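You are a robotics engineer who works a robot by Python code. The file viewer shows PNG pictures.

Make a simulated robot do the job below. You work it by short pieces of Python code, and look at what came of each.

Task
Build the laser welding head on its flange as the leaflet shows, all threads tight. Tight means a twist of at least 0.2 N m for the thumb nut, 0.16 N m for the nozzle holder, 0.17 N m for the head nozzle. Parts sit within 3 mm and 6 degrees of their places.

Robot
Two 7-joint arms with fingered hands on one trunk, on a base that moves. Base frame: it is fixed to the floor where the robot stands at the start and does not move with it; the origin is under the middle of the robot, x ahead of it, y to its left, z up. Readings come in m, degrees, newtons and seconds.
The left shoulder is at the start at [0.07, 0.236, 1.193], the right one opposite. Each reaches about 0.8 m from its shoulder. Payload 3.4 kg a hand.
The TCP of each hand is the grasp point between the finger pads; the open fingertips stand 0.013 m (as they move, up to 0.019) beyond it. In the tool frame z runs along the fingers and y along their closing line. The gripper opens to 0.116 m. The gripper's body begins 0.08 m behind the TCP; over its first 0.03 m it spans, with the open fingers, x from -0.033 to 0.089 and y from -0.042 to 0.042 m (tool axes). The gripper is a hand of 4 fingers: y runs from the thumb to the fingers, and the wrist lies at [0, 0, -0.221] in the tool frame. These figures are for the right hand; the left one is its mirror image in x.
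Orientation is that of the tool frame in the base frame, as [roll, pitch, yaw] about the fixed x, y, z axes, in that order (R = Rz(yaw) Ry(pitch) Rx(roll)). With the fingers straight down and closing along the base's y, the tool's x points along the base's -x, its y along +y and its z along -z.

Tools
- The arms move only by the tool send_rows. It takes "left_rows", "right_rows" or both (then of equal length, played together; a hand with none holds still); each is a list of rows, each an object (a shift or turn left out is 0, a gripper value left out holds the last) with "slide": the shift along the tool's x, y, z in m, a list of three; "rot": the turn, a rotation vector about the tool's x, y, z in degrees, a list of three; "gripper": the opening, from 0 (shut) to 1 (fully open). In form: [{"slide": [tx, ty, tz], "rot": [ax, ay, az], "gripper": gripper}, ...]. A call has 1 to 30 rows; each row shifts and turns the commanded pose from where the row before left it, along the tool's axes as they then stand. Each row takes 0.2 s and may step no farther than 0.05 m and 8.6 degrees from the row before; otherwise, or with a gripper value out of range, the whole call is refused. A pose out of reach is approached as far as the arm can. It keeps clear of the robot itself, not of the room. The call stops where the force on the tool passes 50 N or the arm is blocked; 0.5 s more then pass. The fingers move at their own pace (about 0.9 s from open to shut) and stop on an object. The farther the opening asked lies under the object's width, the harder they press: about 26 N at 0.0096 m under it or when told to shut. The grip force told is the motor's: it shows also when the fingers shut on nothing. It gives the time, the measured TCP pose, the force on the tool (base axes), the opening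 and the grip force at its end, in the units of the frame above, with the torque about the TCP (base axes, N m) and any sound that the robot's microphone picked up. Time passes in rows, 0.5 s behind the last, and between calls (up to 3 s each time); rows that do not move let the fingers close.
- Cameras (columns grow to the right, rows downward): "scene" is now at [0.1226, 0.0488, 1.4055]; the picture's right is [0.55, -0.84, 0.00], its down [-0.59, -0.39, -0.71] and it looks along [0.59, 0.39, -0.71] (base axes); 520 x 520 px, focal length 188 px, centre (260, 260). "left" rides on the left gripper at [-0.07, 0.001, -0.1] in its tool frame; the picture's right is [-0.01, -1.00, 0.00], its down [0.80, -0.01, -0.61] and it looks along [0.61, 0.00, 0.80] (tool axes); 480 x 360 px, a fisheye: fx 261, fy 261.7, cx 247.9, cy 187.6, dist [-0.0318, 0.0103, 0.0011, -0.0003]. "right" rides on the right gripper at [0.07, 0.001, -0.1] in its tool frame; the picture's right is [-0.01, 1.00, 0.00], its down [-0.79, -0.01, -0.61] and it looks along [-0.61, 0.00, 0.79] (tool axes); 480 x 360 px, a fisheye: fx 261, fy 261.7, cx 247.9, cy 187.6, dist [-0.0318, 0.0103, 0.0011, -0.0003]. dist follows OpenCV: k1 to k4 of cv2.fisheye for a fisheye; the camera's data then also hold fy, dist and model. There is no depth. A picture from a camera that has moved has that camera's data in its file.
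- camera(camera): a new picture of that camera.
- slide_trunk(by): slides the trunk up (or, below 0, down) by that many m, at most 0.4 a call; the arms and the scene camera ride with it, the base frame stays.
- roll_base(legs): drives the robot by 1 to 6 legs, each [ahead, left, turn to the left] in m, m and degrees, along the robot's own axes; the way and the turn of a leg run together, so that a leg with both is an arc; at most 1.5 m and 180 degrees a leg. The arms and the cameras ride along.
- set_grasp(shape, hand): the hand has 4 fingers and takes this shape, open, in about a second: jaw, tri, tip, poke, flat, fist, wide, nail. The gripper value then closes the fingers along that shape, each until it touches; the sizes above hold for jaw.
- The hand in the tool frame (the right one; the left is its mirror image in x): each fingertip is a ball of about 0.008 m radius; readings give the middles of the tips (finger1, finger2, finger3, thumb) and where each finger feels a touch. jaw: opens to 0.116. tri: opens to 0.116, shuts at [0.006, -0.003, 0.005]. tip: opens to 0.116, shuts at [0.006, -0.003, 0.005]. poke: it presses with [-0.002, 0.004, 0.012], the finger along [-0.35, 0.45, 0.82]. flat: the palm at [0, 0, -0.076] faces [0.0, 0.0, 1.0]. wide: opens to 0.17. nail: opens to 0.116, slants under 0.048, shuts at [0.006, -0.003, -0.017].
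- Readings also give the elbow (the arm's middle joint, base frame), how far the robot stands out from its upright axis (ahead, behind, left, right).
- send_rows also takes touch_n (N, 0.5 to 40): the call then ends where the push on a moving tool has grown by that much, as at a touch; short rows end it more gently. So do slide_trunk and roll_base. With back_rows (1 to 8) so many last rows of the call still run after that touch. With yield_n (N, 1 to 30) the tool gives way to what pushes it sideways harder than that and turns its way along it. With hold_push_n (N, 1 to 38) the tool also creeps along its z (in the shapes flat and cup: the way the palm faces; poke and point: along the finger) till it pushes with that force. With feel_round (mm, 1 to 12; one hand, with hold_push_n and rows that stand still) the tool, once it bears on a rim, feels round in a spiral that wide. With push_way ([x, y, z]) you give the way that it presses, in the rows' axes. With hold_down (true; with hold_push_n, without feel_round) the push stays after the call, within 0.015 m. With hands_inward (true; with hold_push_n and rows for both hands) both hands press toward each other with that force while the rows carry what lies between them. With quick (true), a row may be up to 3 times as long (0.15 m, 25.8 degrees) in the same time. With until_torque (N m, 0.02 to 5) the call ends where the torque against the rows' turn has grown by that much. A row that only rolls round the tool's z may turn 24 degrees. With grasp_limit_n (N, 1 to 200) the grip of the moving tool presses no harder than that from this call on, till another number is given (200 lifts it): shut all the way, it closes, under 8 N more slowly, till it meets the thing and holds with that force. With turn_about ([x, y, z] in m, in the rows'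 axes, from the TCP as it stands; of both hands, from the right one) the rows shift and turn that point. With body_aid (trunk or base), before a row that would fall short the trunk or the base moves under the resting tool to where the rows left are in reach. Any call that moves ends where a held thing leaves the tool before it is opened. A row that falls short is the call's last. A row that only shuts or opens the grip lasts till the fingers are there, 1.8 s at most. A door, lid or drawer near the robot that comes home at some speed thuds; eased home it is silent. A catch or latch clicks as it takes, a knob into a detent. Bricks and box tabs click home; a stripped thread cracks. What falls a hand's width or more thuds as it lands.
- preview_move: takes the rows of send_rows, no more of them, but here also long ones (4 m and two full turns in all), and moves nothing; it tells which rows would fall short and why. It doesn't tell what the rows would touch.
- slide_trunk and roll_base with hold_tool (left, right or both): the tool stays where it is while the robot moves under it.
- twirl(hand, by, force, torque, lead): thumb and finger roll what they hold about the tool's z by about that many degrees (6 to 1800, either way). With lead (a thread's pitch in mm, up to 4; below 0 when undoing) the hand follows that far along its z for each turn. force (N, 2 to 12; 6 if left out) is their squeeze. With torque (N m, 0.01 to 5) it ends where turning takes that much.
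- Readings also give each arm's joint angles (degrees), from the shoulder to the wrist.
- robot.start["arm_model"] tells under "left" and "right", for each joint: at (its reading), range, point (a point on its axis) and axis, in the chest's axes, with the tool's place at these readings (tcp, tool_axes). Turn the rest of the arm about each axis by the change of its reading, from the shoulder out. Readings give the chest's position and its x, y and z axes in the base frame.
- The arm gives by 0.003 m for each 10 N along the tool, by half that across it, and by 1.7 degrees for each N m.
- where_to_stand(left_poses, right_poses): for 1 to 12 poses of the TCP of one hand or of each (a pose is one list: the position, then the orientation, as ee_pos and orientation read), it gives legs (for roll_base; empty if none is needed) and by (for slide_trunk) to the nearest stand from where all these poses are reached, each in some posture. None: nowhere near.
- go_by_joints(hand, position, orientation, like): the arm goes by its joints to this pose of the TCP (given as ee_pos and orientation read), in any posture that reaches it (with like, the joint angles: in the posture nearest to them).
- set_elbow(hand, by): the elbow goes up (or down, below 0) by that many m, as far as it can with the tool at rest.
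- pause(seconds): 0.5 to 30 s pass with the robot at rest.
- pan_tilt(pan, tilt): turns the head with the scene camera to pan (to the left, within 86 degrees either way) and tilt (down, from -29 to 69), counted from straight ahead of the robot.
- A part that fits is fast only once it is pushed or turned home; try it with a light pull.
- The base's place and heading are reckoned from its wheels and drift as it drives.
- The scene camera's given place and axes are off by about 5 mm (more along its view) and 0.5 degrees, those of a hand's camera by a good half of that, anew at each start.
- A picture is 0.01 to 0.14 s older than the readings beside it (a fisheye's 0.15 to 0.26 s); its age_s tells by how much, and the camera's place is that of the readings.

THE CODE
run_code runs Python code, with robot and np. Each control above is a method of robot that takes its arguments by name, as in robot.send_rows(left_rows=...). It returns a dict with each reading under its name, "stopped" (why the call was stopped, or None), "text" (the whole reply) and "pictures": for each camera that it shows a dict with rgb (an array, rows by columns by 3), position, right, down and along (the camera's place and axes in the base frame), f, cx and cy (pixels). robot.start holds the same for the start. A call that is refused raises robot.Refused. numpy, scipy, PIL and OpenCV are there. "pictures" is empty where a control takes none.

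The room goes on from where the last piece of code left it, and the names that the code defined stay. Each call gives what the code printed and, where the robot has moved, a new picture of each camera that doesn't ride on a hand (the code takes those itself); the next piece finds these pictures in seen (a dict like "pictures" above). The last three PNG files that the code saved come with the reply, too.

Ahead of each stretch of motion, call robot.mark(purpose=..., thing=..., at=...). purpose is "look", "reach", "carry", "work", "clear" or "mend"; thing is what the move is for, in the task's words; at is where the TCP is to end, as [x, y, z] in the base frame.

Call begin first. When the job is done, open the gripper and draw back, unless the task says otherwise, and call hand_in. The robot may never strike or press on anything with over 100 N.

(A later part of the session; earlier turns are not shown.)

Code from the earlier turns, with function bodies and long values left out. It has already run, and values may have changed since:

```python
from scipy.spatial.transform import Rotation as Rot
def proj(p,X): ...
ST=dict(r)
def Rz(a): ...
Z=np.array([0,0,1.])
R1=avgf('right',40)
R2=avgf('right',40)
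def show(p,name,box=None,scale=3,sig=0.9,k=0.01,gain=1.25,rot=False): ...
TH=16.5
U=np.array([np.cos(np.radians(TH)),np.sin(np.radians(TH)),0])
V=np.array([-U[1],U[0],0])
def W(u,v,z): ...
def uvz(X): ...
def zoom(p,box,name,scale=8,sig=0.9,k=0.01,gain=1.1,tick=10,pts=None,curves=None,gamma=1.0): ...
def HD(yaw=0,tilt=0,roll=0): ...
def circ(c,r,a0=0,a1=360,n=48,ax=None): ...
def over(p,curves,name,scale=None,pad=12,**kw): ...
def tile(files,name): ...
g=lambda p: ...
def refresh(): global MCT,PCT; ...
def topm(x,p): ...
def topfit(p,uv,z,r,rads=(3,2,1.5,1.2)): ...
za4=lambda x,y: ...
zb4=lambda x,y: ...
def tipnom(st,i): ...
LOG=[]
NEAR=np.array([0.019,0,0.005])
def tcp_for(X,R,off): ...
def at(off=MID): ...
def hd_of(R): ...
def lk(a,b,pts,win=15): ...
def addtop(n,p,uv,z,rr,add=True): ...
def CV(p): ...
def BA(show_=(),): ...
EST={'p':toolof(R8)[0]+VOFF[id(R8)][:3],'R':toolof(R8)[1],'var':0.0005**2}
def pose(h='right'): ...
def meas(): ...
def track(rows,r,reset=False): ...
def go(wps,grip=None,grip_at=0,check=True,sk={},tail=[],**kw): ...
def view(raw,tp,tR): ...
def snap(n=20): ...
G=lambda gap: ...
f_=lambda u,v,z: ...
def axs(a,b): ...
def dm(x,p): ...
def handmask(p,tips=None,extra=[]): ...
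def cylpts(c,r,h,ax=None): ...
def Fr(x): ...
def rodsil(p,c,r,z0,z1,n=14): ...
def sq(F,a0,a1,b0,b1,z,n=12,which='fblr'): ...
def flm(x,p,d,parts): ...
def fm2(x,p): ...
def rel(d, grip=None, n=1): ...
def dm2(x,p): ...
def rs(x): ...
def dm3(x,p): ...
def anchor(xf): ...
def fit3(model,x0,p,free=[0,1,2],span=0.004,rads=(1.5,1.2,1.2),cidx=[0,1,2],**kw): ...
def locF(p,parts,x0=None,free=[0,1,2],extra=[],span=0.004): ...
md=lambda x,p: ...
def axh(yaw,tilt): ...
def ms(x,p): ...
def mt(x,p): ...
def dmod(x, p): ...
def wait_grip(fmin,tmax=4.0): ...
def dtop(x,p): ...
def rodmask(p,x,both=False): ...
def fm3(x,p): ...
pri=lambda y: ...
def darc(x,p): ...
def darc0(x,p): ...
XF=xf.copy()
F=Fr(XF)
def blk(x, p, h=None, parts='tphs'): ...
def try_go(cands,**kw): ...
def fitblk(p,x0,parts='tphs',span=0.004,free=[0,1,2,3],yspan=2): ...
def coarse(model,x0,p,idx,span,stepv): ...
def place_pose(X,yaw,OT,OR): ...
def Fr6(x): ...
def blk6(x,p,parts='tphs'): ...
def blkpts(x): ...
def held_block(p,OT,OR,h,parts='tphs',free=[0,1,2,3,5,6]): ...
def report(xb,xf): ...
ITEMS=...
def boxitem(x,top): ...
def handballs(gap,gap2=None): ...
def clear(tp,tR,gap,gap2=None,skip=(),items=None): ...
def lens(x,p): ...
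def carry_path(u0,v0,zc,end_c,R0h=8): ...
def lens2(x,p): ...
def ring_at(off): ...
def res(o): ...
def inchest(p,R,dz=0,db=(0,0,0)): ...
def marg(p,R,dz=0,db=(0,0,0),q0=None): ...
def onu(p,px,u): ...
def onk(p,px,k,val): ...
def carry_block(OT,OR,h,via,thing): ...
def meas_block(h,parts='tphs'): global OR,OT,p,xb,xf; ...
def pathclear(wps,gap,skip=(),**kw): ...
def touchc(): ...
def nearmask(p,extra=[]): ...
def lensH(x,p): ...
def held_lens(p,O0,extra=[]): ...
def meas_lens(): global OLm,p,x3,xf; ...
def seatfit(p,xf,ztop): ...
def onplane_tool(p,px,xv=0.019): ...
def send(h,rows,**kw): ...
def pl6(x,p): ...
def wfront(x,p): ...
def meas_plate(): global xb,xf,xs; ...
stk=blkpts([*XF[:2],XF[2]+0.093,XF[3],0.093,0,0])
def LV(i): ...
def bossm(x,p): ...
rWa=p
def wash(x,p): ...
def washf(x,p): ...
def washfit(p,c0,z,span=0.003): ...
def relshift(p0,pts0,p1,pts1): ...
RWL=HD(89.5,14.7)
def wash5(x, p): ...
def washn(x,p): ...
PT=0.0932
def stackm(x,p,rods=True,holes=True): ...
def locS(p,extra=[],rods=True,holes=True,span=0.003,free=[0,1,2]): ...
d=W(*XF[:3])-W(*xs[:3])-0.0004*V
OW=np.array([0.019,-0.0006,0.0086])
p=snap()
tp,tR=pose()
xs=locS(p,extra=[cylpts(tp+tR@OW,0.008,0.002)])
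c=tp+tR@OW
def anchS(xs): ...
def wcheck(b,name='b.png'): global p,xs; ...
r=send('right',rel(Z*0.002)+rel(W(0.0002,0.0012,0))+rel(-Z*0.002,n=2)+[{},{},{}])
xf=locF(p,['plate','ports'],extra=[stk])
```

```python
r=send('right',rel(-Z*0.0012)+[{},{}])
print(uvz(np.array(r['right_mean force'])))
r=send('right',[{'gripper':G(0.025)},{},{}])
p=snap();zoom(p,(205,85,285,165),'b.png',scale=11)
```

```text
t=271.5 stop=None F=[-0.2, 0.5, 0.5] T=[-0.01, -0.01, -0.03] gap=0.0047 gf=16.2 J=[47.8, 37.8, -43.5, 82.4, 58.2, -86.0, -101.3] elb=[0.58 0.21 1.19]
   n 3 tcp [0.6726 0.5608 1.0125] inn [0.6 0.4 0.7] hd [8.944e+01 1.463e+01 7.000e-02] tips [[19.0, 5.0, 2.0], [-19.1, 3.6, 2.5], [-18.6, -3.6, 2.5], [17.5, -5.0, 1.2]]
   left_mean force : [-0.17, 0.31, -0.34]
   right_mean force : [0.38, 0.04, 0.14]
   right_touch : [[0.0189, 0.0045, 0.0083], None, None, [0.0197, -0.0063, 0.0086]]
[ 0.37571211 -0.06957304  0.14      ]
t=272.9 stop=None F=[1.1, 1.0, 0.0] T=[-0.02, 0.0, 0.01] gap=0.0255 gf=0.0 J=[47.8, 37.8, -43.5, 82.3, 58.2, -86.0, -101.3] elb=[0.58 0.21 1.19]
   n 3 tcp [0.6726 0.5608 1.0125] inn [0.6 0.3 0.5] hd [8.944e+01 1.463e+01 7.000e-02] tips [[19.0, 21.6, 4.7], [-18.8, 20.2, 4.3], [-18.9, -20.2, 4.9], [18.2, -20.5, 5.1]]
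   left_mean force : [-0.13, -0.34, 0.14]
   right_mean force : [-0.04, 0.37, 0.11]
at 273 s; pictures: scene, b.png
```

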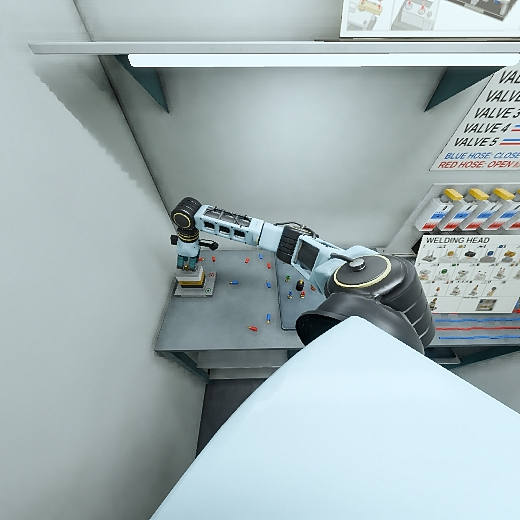

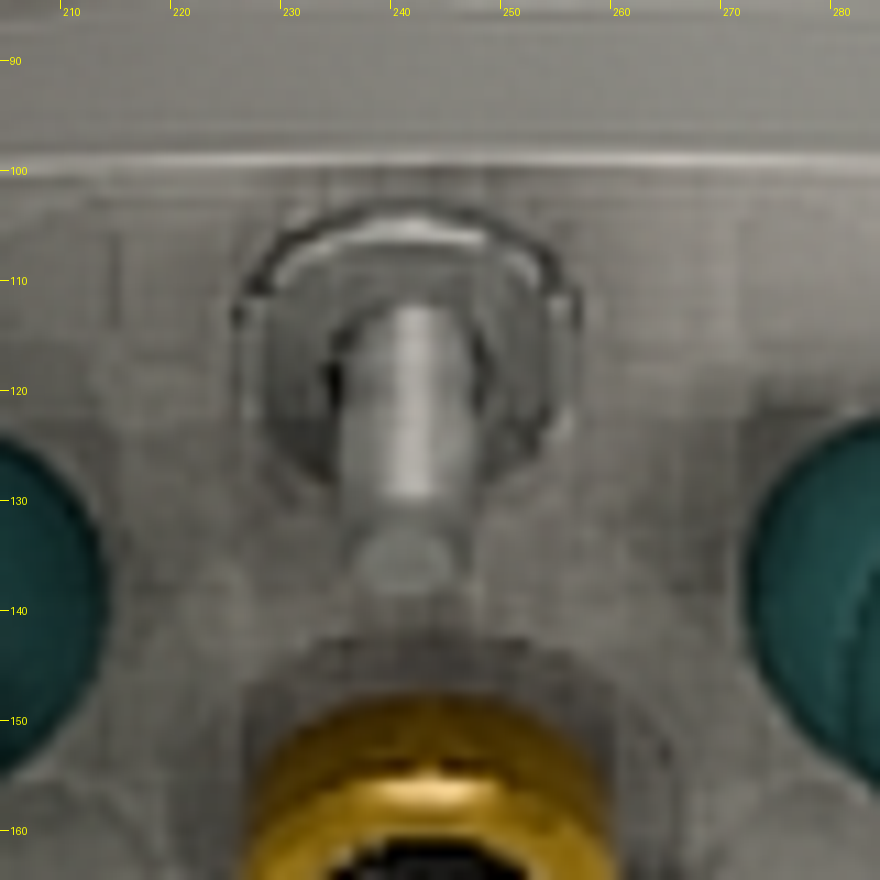

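```python
xf=locF(p,['plate','ports'],extra=[stk]);print((xf-XF)*1e3);anchor(xf);p=view(p['raw'],*pose())
over(p,[circ(F(0,-0.033,PT+0.002),0.0076),circ(F(0,-0.033,0.110),0.002)],'a.png');rWR=p
ITEMS['washB']=[(0.5527,0.0226,0.008,0.869)]
RW=HD(62,14.7);tg=tcp_for(W(0.5527,0.0226,0.8640),RW,NEAR);tp=tg+Z*0.012
print(clear(tg,RW,0.024,skip=('washB',)))
t0,R0=pose()
wps=[(t0+Z*0.02-V*0.01,R0),(W(0.62,0.30,1.01),HD(78,14.7)),(W(0.575,0.10,0.955),HD(66,14.7)),(tp+Z*0.02,RW),(tp,RW)]
print(pathclear(wps,0.025,step=0.045,blend=0.02))
robot.mark(purpose='reach',thing='washer',at=tg.tolist())
r=try_go([wps],step=0.045,blend=0.02)
p=snap();p['mask']=nearmask(p);xB=washfit(p,[0.5527,0.0226],0.8648,span=0.004);print(xB,(at(NEAR)-xB[:3])*1e3)
over(p,washf(xB,p),'b.png',pad=40)
```

```text
med|res| 0.17 n 83 / 168
[ 0.07566131  0.83908422 -0.74083299  0.        ]
anchor shift mm [-0.08 -0.84  0.74]
[('washA', np.float64(-2.0)), ('rimF', np.float64(15.2))]
('washB', np.float64(6.3))
path 0 15
t=277.2 stop=None F=[-0.8, 0.7, -0.3] T=[-0.01, -0.01, -0.02] gap=0.0257 gf=0.1 J=[46.5, 120.0, -125.8, 118.8, 43.2, -1.3, -71.5] elb=[ 0.48 -0.06  1.4 ]
   n 17 tcp [0.5613 0.037  0.885 ] inn [ 0.9 -1.1 -1. ] hd [6.199e+01 1.472e+01 4.000e-02] tips [[19.0, 21.6, 4.7], [-18.8, 20.2, 4.3], [-18.9, -20.2, 4.9], [18.2, -20.5, 5.1]]
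   left_mean force : [0.12, -0.2, 0.01]
   right_mean force : [0.22, 0.03, -0.37]
  med|res| 0.07 n 36 / 36
[0.55300282 0.02283542 0.8648     0.00767645] [ 0.30476434 -0.98560976 10.50587927]
at 277 s; pictures: scene, a.png, b.png
```

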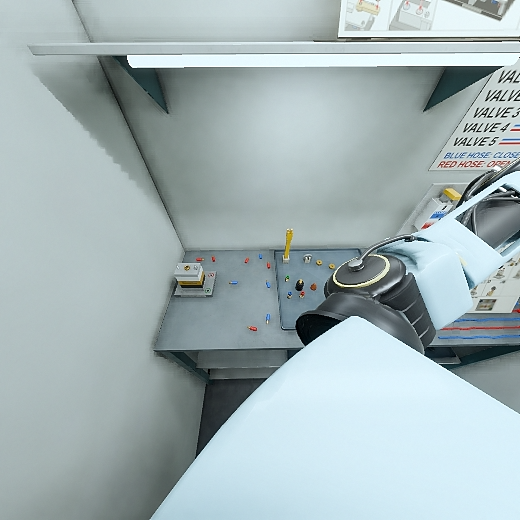

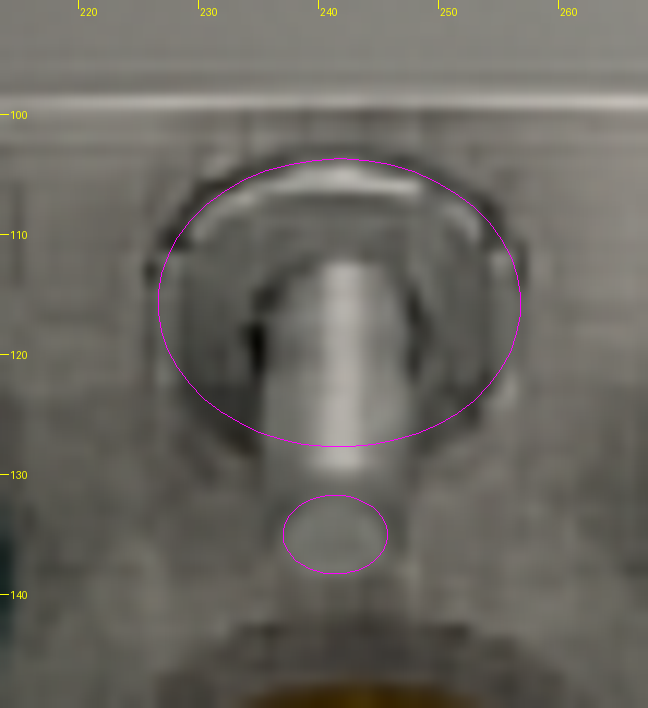

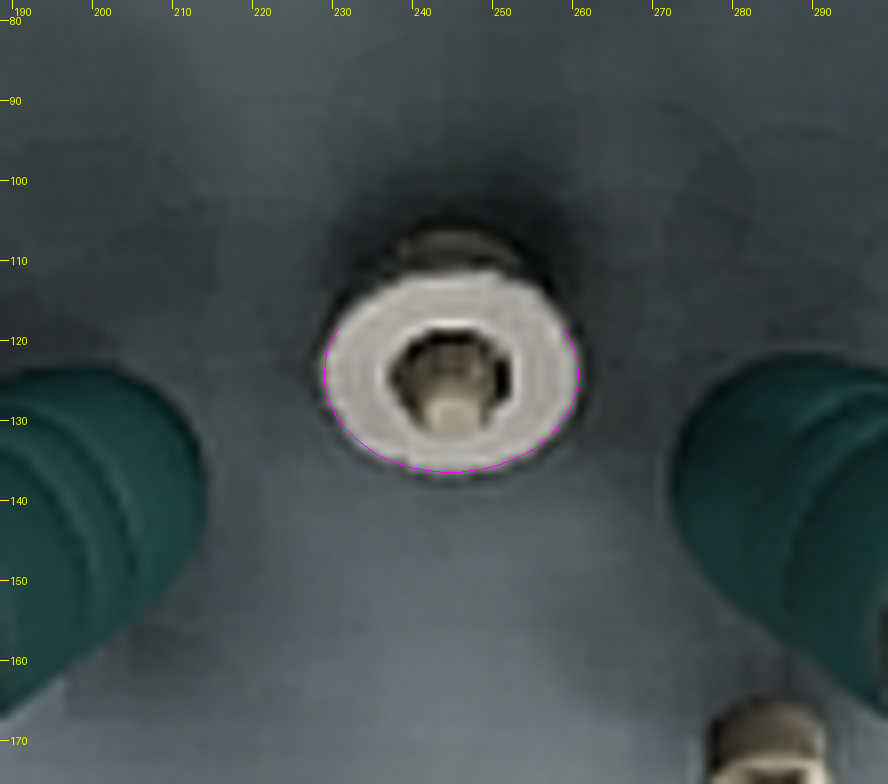

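```python
xB=washfit(p,xB,0.8655,span=0.002);print(xB)
RW=HD(42,14.7);tg=tcp_for(W(xB[0],xB[1],0.8650),RW,NEAR)
print(clear(tg,RW,0.0257,skip=('washB',)))
t1=tg+Z*0.004
r=try_go([[(t1,RW),(tg,RW)]],step=0.01,blend=0.002,tail=[{},{},{}])
p=snap();p['mask']=nearmask(p);xB2=washfit(p,xB,0.8655);print(xB2,(at(NEAR)-xB2[:3])*1e3,proj(p,W(*xB2[:3])))
over(p,washf(xB2,p),'b.png',pad=40)
```

```text
med|res| 0.07 n 36 / 36
[0.55273505 0.02234914 0.8655     0.00762252]
[('washA', np.float64(5.5)), ('rimF', np.float64(20.4))]
path 0 5
t=278.9 stop=None F=[-0.6, 0.4, 1.0] T=[0.0, 0.03, 0.01] gap=0.0257 gf=0.0 J=[68.6, 129.1, -138.4, 119.9, 47.8, -14.0, -68.2] elb=[ 0.42 -0.09  1.36]
   n 8 tcp [0.5659 0.034  0.8747] inn [1.  0.6 0.2] hd [4.209e+01 1.472e+01 4.000e-02] tips [[19.0, 21.6, 4.7], [-18.8, 20.2, 4.3], [-18.9, -20.2, 4.9], [18.2, -20.5, 5.1]]
   left_mean force : [-0.1, 0.28, 0.21]
   right_mean force : [0.55, 0.06, 0.0]
  med|res| 0.12 n 36 / 36
[0.55243309 0.02158678 0.8655     0.00756781] [ 0.72363618  0.97526524 -0.42110753] [242.61023397 136.42231099]
at 279 s; pictures: scene, b.png
```

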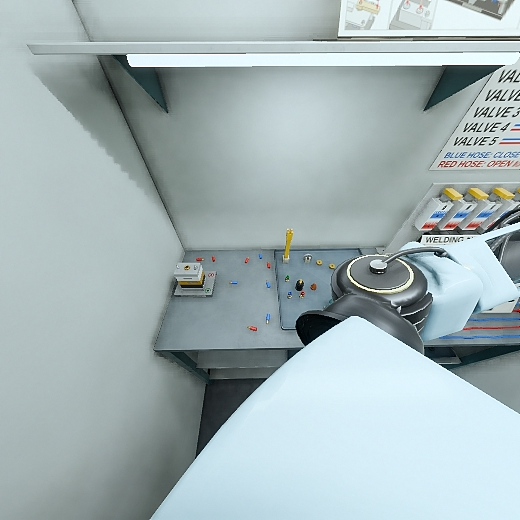

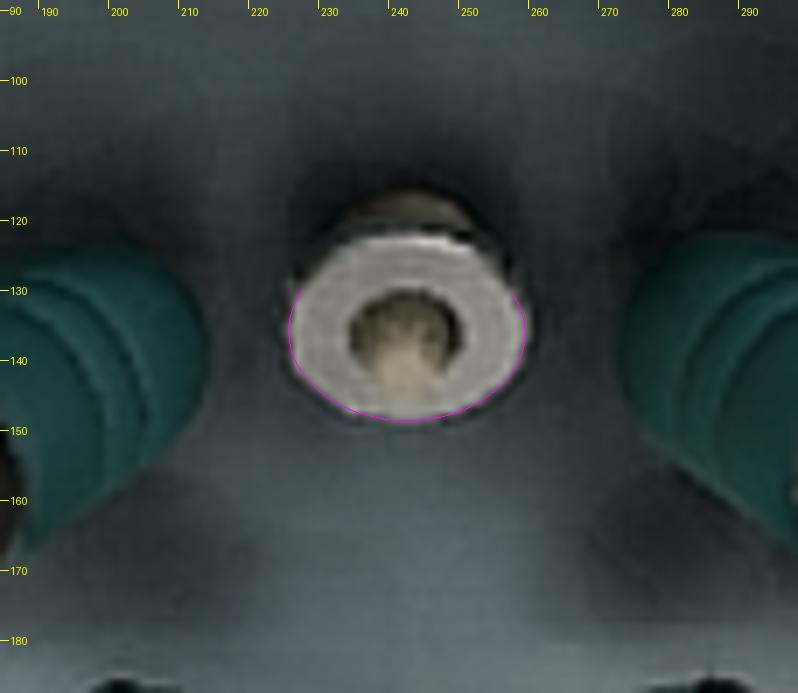

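```python
hv=Rz(TH+42)[:,0]
r=send('right',rel(-hv*0.0011-Z*0.0007)+[{'gripper':0.0},{},{}],grasp_limit_n=16)
wait_grip(14,2.5)
p=snap();zoom(p,(195,95,295,185),'a.png',scale=9)
t=ST.get('right_touch')
if t and t[0] is not None and t[3] is not None and abs(t[3][0]-0.019)<0.002:
    robot.mark(purpose='carry',thing='washer',at=tcp_for(F(0,0.033,0.109),RWL,OW).tolist())
    r=send('right',rel(Z*0.007,n=4)+rel(Z*0.012,n=2)+[{}])
    p=snap();zoom(p,(195,95,295,185),'b.png',scale=9)
```

```text
t=281.0 stop=None F=[-0.1, 0.4, 8.8] T=[-0.13, 0.06, -0.01] gap=0.0053 gf=15.8 J=[67.9, 129.1, -137.8, 120.2, 48.1, -14.0, -68.3] elb=[ 0.43 -0.09  1.37]
   n 4 tcp [0.5649 0.0335 0.8747] inn [-0.6  0.6  2.3] hd [4.215e+01 1.466e+01 4.000e-02] tips [[18.8, 5.7, 0.7], [-18.8, 4.9, 3.5], [-19.4, -5.7, 4.7], [19.0, -6.6, 2.0]]
   left_mean force : [0.16, -0.15, -0.29]
   right_mean force : [0.56, 0.3, 4.2]
   right_touch : [[0.0203, 0.0065, 0.0105], None, None, [0.018, -0.0064, 0.0092]]
  grip 15.8 gap 0.0053 t 0.0 tips [[18.8, 5.7, 0.7], [-18.8, 4.9, 3.5], [-19.4, -5.7, 4.7], [19.0, -6.6, 2.0]] touch [[0.0203, 0.0065, 0.0105], None, None, [0.018, -0.0064, 0.0092]] F [-0.1, 0.4, 8.8]
t=282.8 stop=None F=[0.3, -0.2, 0.3] T=[0.01, 0.0, -0.02] gap=0.0045 gf=15.8 J=[62.4, 130.4, -133.2, 123.0, 50.1, -13.1, -68.8] elb=[ 0.42 -0.09  1.38]
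   n 7 tcp [0.5648 0.0335 0.8935] inn [-0.4  0.3 -0.9] hd [4.220e+01 1.468e+01 3.000e-02] tips [[18.7, 6.4, 1.6], [-18.8, 4.9, 3.5], [-19.0, -4.9, 3.1], [18.7, -4.7, 2.2]]
   right_touch : [[0.0186, 0.0062, 0.0105], None, None, [0.0198, -0.0069, 0.0086]]
at 283 s; pictures: scene, a.png, b.png
```

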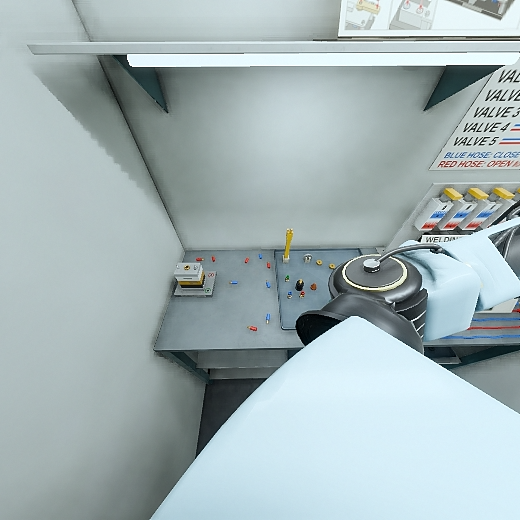

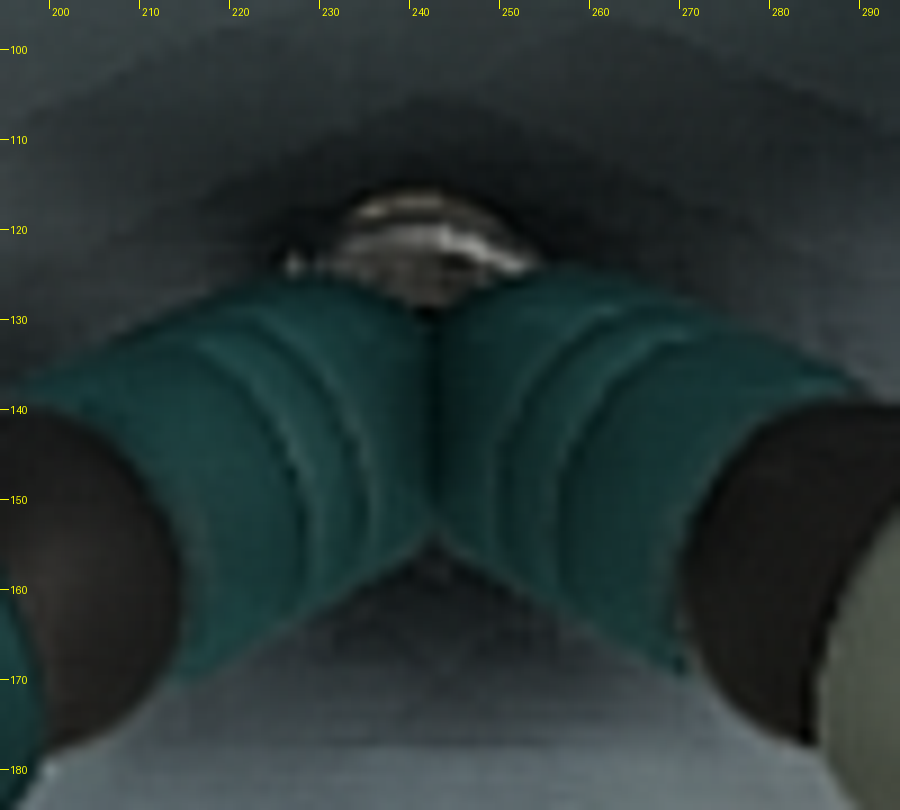

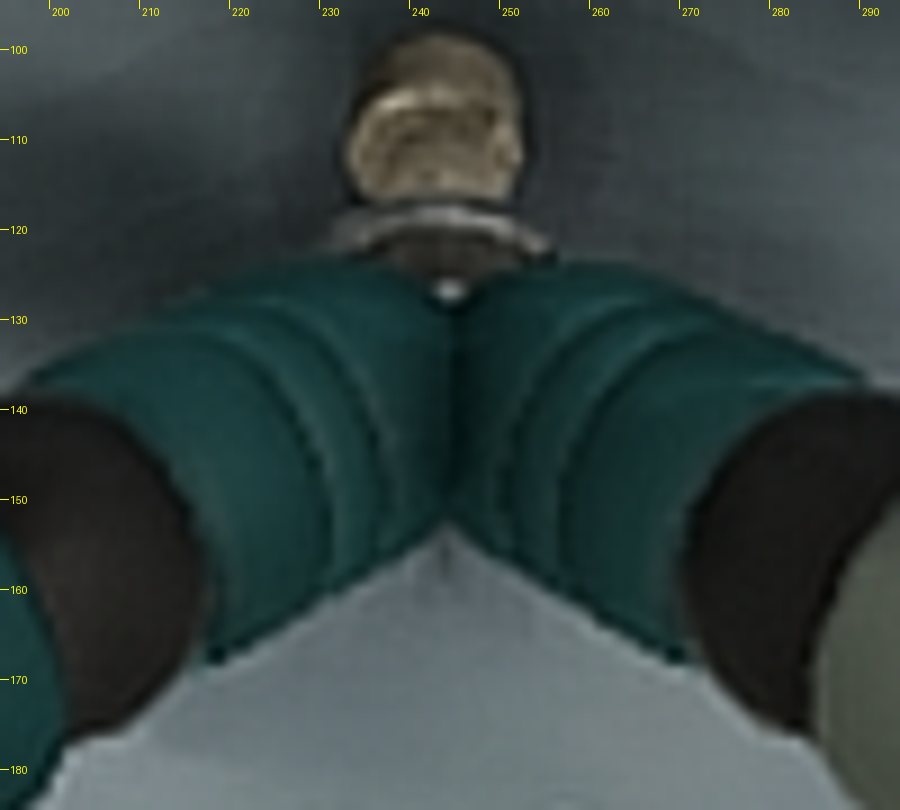

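```python
OW=np.array([0.0192,0.0002,0.0097]);ITEMS['washB']=[(0.5527,0.022,0.005,0.868)]
tp,tR=pose();t_=tcp_for(F(0,0.033,0.118),RWL,OW)
wps=[(tp+Z*0.055+V*0.01,HD(46,14.7)),(W(0.60,0.25,1.0),HD(72,14.7)),(t_-V*0.09-U*0.012+Z*0.018,RWL),(t_-V*0.012+Z*0.008,RWL),(t_,RWL)]
print(pathclear(wps,0.0,step=0.035,blend=0.02),clear(t_,RWL,0.025))
r=try_go([wps],step=0.035,blend=0.02)
p=snap();show(p,'a.png');tp,tR=pose();c=tp+tR@OW
xf=locF(p,['plate','ports'],extra=[stk]);print('flange',(xf-XF)*1e3)
xs=locS(p,extra=[cylpts(c,0.008,0.002),cylpts(F(0,-0.033,PT+0.003),0.0085,0.003)]);print('stack',(xs-XF)*1e3)
print('washer-rod: stack',(uvz(c-Fr(xs)(0,0.0334,0.110)))*1e3,'flange',(uvz(c-Fr(xf)(0,0.033,0.110)))*1e3)
zoom(p,(220,92,270,135),'b.png',scale=16,gamma=0.7,curves=[proj(p,circ(c-Z*0.002,0.0076,-150,-30,20)),proj(p,circ(Fr(xs)(0,0.033,PT),0.0035))])
```

```text
('wallL', np.float64(14.9)) [('wallL', np.float64(14.8)), ('wallB', np.float64(153.5))]
path 0 21
t=288.3 stop=None F=[-0.4, 0.1, -0.8] T=[0.0, -0.01, 0.02] gap=0.0037 gf=16.0 J=[68.0, 30.8, -67.7, 63.9, 70.8, -76.3, -100.0] elb=[0.59 0.27 1.24]
   n 23 tcp [0.6759 0.6256 1.0226] inn [ 2.3  0.2 -1. ] hd [89.27 14.63 -0.15] tips [[19.2, 5.4, 2.0], [-18.8, 4.9, 3.5], [-19.0, -4.9, 3.1], [18.7, -4.7, 2.2]]
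   left_mean force : [0.18, 0.14, 0.08]
   right_mean force : [0.06, 0.21, -0.29]
   right_touch : [[0.0194, 0.0056, 0.0086], None, None, [0.0182, -0.0055, 0.0093]]
  med|res| 0.18 n 25 / 168
flange [-0.85125066 -1.55209859  1.8137862   0.        ]
  med|res| 0.13 n 71 / 156
stack [-0.41639323 -1.31266701 -0.09643776  0.        ]
washer-rod: stack [2.05163807 1.02949153 7.40607779] flange [2.49019555 1.668906   5.49585384]
at 288 s; pictures: scene, a.png, b.png
```

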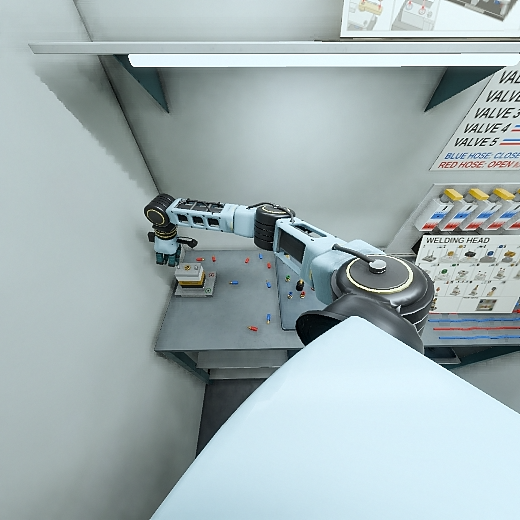

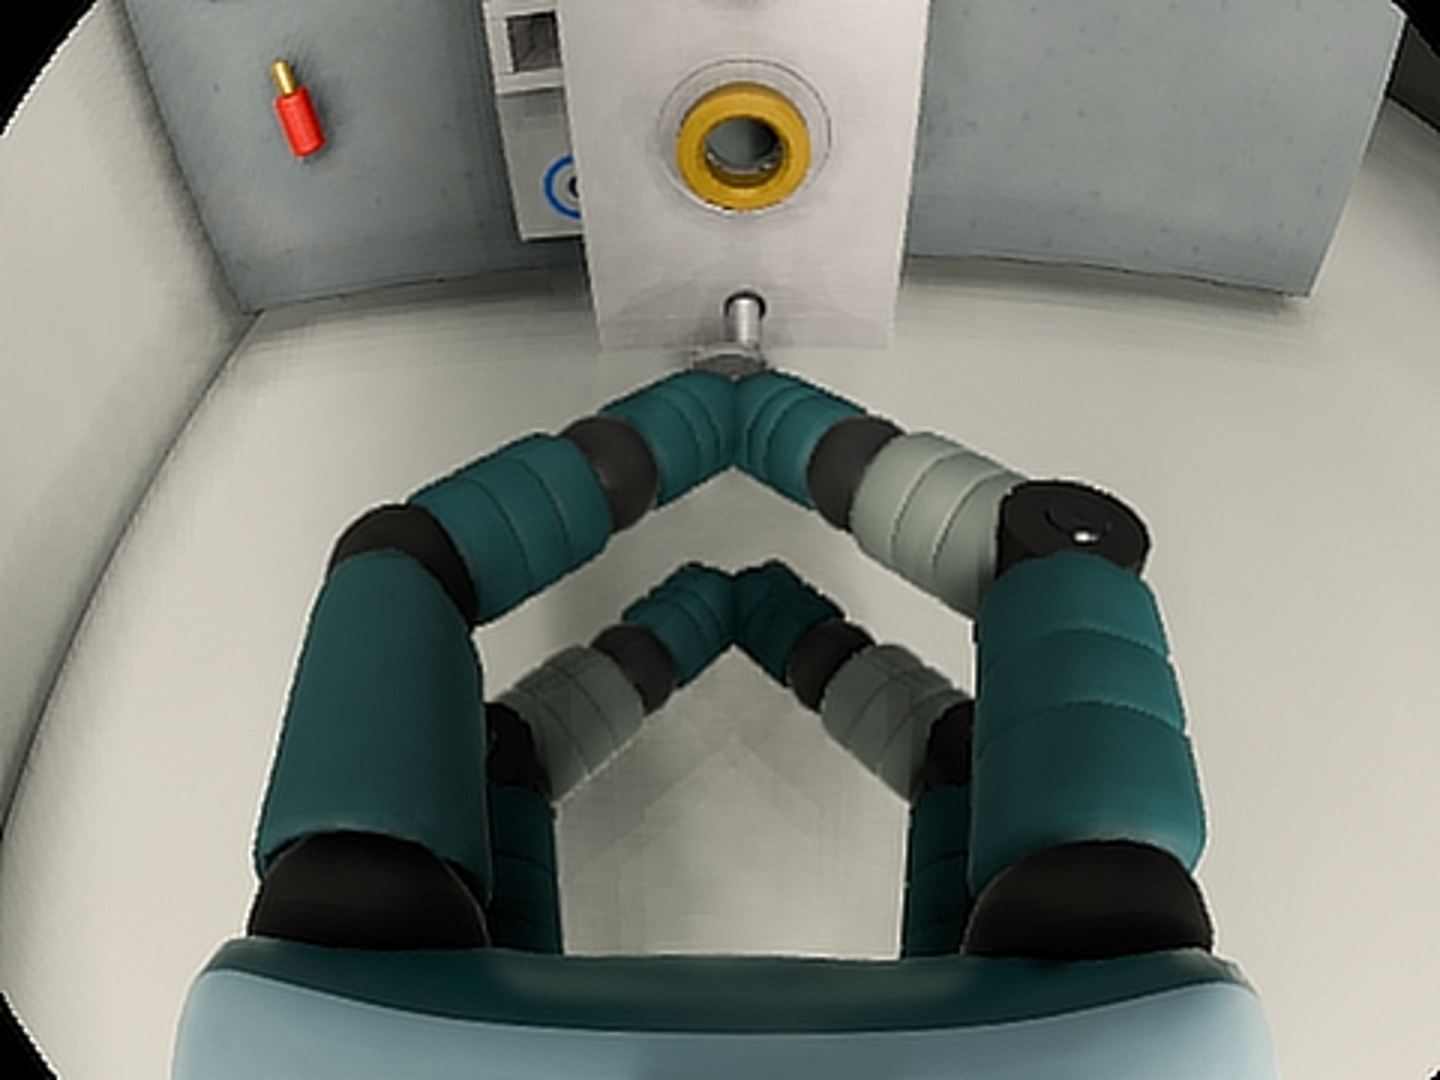

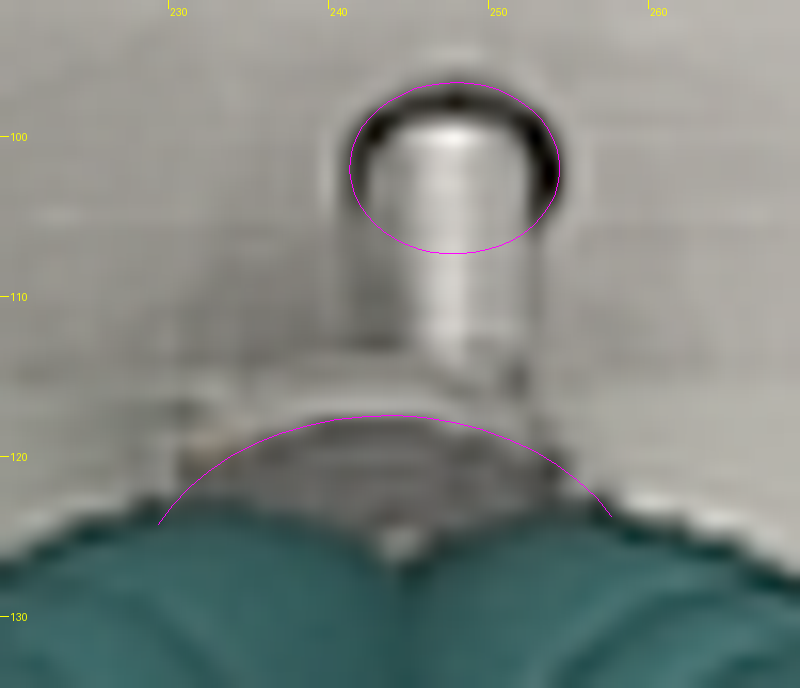

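```python
pL=LOG[-2];pN=snap(30)
def wmodel(p,O,tilt):
    tp,tR=p['tp'],p['tR'];c=tp+tR@O;A_=Rz(TH+hd_of(tR)[0])@Rot.from_euler('y',-tilt,degrees=True).as_matrix()
    f=lambda r,dz,a0,a1:proj(p,np.array([c+A_@np.array([r*np.cos(a),r*np.sin(a),dz]) for a in np.radians(np.linspace(a0,a1,25))]))
    return [f(0.0076,0,110,250),f(0.0076,-0.0023,110,250),f(0.00365,0,150,210)]
zoom(view(pL,*pL['est']),(225,105,263,135),'t1.png',scale=16,gamma=0.8,gain=1.2)
zoom(pN,(225,105,263,135),'t2.png',scale=16,gamma=1.3,gain=1.2)
zoom(pN,(225,105,263,135),'t3.png',scale=16,gamma=1.3,gain=1.2,curves=wmodel(pN,np.array([0.019,0,0.009]),15))
tile(['t1.png','t2.png','t3.png'],'a.png')
```

```text
at 288 s; pictures: t2.png, t3.png, a.png
```

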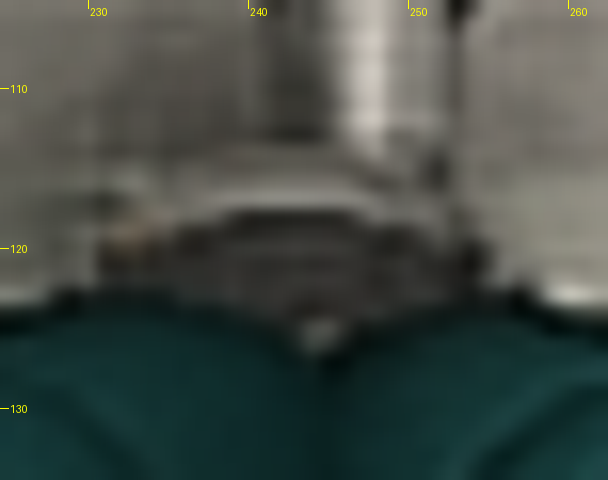

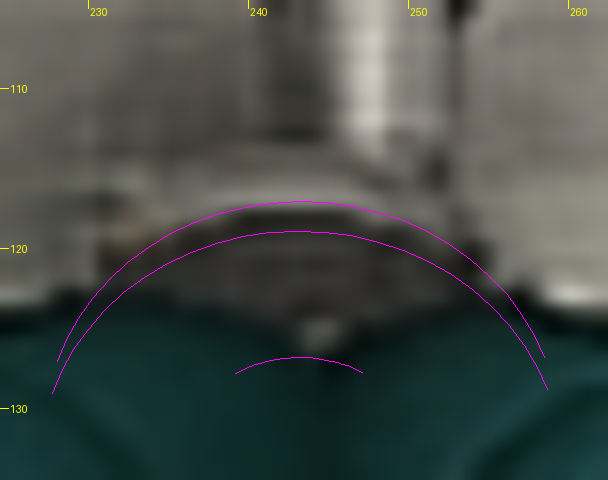

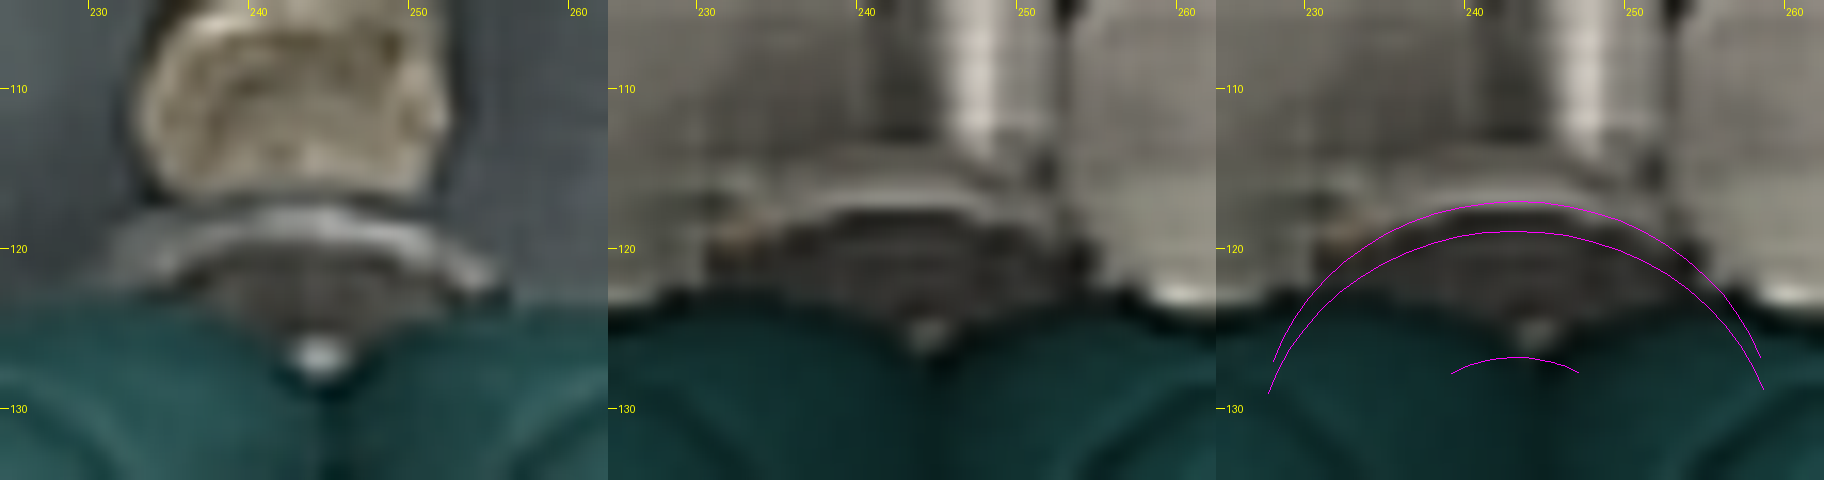

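```python
p=pN;tp,tR=pose()
def stackB(x,p):
    F_=Fr(x);return stackm(x,p)+[circ(F_(0,0,0.1008),0.0099,-100,100,24) if False else circ(F_(0,0,0.1008),0.0099,0,180,24),circ(F_(0,0,PT),0.01325,n=40)]
p['mask']=handmask(p,extra=[cylpts(tp+tR@OW-V*0.002,0.009,0.003),cylpts(F(0,-0.033,PT+0.003),0.0085,0.003)])
xs=fit3(stackB,XF,p,span=0.003);print((xs-XF)*1e3)
over(p,stackB(xs,p),'a.png')
# same model on the engaged picture at the right rod, for comparison
q=rWR;q['mask']=handmask(q,extra=[cylpts(F(0,-0.033,PT+0.003),0.0085,0.003)]);xq=fit3(stackB,XF,q,span=0.003);print('ref',(xq-XF)*1e3)
for O in ([0.0192,0,0.009],[0.0208,0,0.0086]):
    print((uvz(tp+tR@np.array(O)-Fr(xs)(0,0.033,0.110)))*1e3)
```

```text
med|res| 0.19 n 112 / 220
[-0.42033546 -1.62174143  0.08487292  0.        ]
  med|res| 0.17 n 168 / 276
ref [-0.07928952 -1.05281063  0.55293073  0.        ]
[2.25509069 1.55909768 7.90259865]
[ 2.23291621 -0.08990709  7.88552388]
at 288 s; pictures: a.png
```

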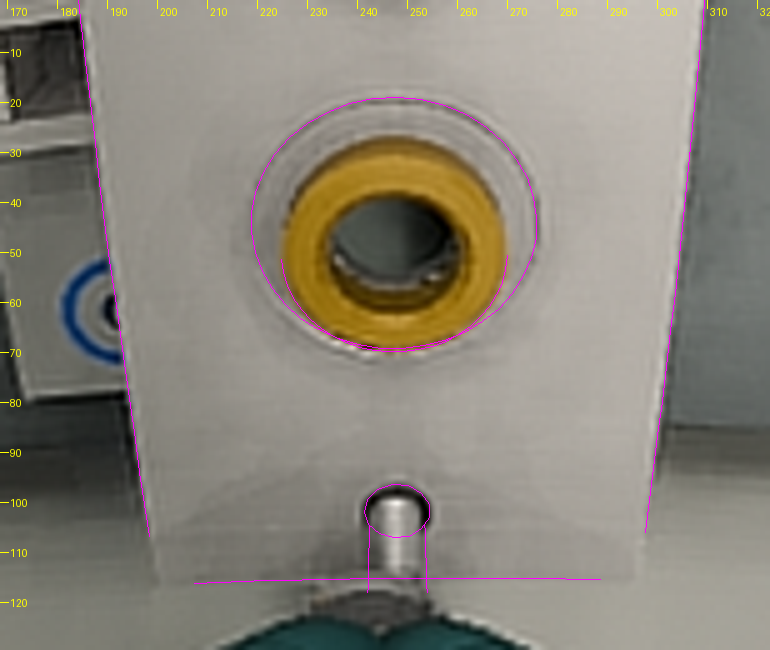

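```python
EST['p']=EST['p']+W(*XF[:3])-W(*xs[:3])-0.0005*V;EST['var']=0.0002**2
OW=np.array([0.0203,0,0.0088]);print((at(OW)-uvz(F(0,0.033,0.110)))*1e3)
r=send('right',rel(W(-0.00215,-0.0001,-0.003))+[{}]+rel(-Z*0.0057,n=4)+[{},{}],touch_n=2.5)
print((at(OW)-uvz(F(0,0.033,0.110)))*1e3,uvz(np.array(r['right_force'])))
def wcheckL():
    global p,xs
    p=snap();tp,tR=pose()
    p['mask']=handmask(p,extra=[cylpts(tp+tR@OW,0.009,0.003),cylpts(F(0,-0.033,PT+0.003),0.0085,0.003)])
    xs=fit3(stackB,XF,p,span=0.003);print('washer-rod',(uvz(tp+tR@OW-Fr(xs)(0,0.0335,0.110)))*1e3,'meanF',uvz(np.array(ST.get('right_mean force',[0,0,0]))).round(2))
    zoom(p,(220,92,270,135),'b.png',scale=16,gamma=1.0,curves=wmodel(p,OW,0))
    EST['p']=EST['p']+W(*XF[:3])-W(*xs[:3])-0.0005*V;EST['var']=0.0002**2
wcheckL()
```

```text
[ 2.24029261 -0.0556549   7.81829154]
t=290.3 stop=stopped in row 8 (right hand): the force on the tool changed by as much as was asked; the commanded pose now lies on the row's line, as far along as the tool got F=[0.4, 0.5, -0.2] T=[0.02, 0.01, -0.01] gap=0.0037 gf=15.9 J=[67.2, 30.9, -67.8, 64.3, 70.4, -75.6, -99.6] elb=[0.59 0.28 1.24]
   n 8 tcp [0.6749 0.6255 1.0151] inn [ 0.8 -1.   1.3] hd [89.26 14.55 -0.2 ] tips [[19.2, 5.4, 2.0], [-18.8, 4.9, 3.5], [-19.0, -4.9, 3.1], [18.7, -4.7, 2.2]]
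   left_mean force : [-0.37, 1.66, -0.39]
   right_mean force : [-0.22, 0.78, 2.16]
   right_touch : [[0.0186, 0.0059, 0.0087], None, None, [0.0198, -0.0049, 0.0091]]
   stopped in row 8 (right hand) : the force on the tool changed by as much as was asked; the commanded pose now lies on the row's line, as far along as the tool got
[ 0.89079024 -1.21673042  0.4572851 ] [ 0.52553557  0.36580373 -0.2       ]
  med|res| 0.21 n 91 / 220
washer-rod [-0.21799368 -0.5716275   0.96043115] meanF [0.01 0.81 2.16]
at 290 s; pictures: scene, b.png
```

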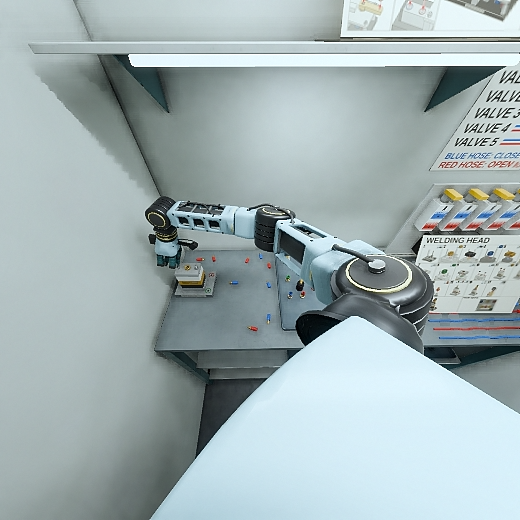

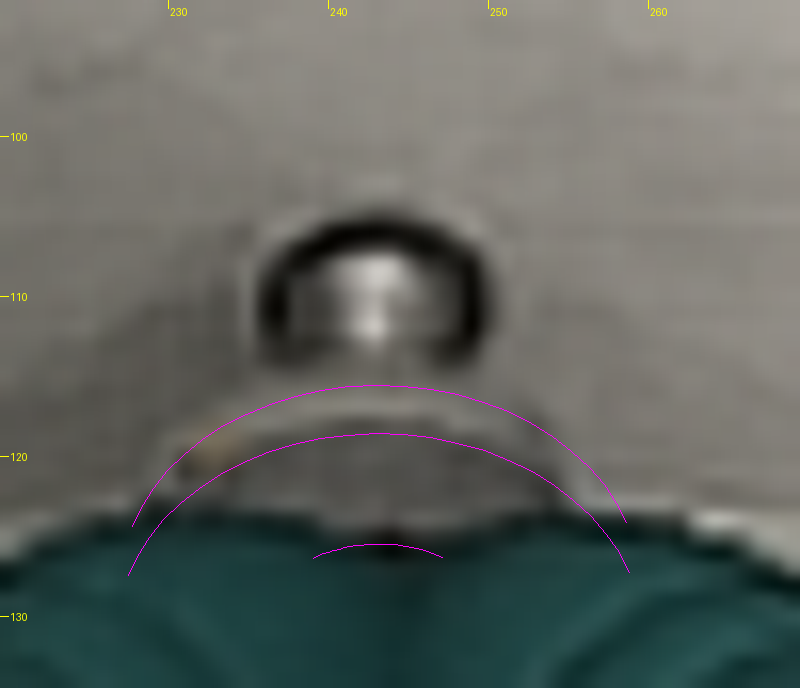

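```python
r=send('right',rel(W(0.0001,0.0010,0.0002))+rel(-Z*0.0022,n=2)+[{},{},{}])
wcheckL()
```

```text
t=291.6 stop=None F=[0.9, 1.2, 0.0] T=[0.01, -0.02, 0.0] gap=0.0037 gf=16.2 J=[67.1, 30.5, -67.9, 63.7, 70.3, -75.3, -99.8] elb=[0.59 0.28 1.24]
   n 6 tcp [0.6739 0.6272 1.0136] inn [-0.5 -0.5 -0.5] hd [89.27 14.58 -0.19] tips [[19.2, 5.4, 2.0], [-18.8, 4.9, 3.5], [-19.0, -4.9, 3.1], [18.7, -4.7, 2.2]]
   left_mean force : [0.05, -0.02, -0.13]
   right_mean force : [0.25, 0.27, -0.26]
   right_touch : [[0.019, 0.0061, 0.0082], None, None, [0.0191, -0.005, 0.009]]
  med|res| 0.24 n 89 / 220
washer-rod [-0.15509881  0.48851376 -0.97269321] meanF [ 0.32  0.19 -0.26]
at 292 s; pictures: scene, b.png
```

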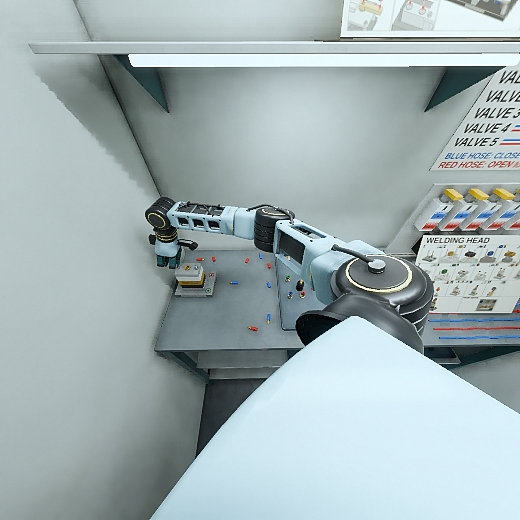

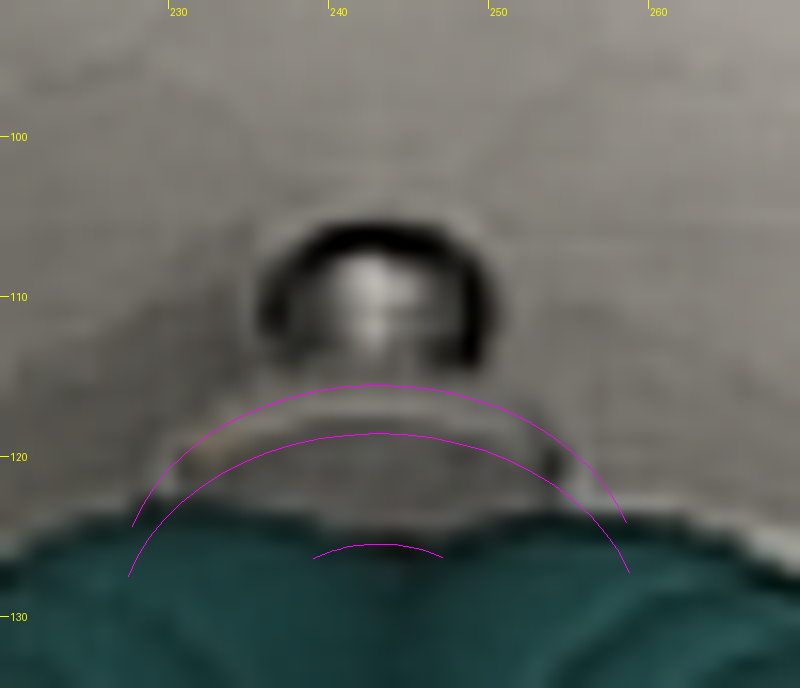

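```python
r=send('right',rel(-Z*0.001)+[{},{'gripper':G(0.030)},{},{}])
p=snap();rWL=p
p['mask']=handmask(p,extra=[cylpts(F(0,s_*0.033,PT+0.003),0.0085,0.003) for s_ in (-1,1)])
xs=fit3(stackB,XF,p,span=0.003);print((xs-XF)*1e3)
over(p,[circ(Fr(xs)(0,0.0335,PT+0.0025),0.0076),circ(Fr(xs)(0,0.0335,0.110),0.002)],'a.png',pad=20)
EST['p']=EST['p']+W(*XF[:3])-W(*xs[:3])-0.0005*V
zoom(LV(49),(200,215,300,305),'t1.png',scale=8);zoom(rWa,(5,180,45,220),'t2.png',scale=18);tile(['t1.png','t2.png'],'b.png')
zoom(R1,(145,130,200,200),'t1.png',scale=10);zoom(R2,(185,5,325,90),'t2.png',scale=8);tile(['t1.png','t2.png'],'c.png')
import os
for f in ['t1.png','t2.png']: os.remove(f)
```

```text
t=293.3 stop=None F=[-0.7, -0.3, 0.4] T=[0.0, -0.02, 0.02] gap=0.029 gf=0.0 J=[67.0, 30.5, -67.9, 63.6, 70.3, -75.2, -99.9] elb=[0.59 0.28 1.24]
   n 5 tcp [0.6739 0.6272 1.0127] inn [-0.2 -0.5 -0.1] hd [89.25 14.6  -0.19] tips [[18.6, 24.5, 5.5], [-19.2, 22.6, 3.8], [-19.6, -23.8, 4.9], [18.9, -23.2, 5.8]]
   left_mean force : [0.01, -0.05, 0.06]
   right_mean force : [0.03, 0.35, 0.05]
  med|res| 0.22 n 85 / 220
[ 0.01960479 -0.26856863  0.17158396  0.        ]
at 293 s; pictures: scene, a.png, b.png, c.png
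```

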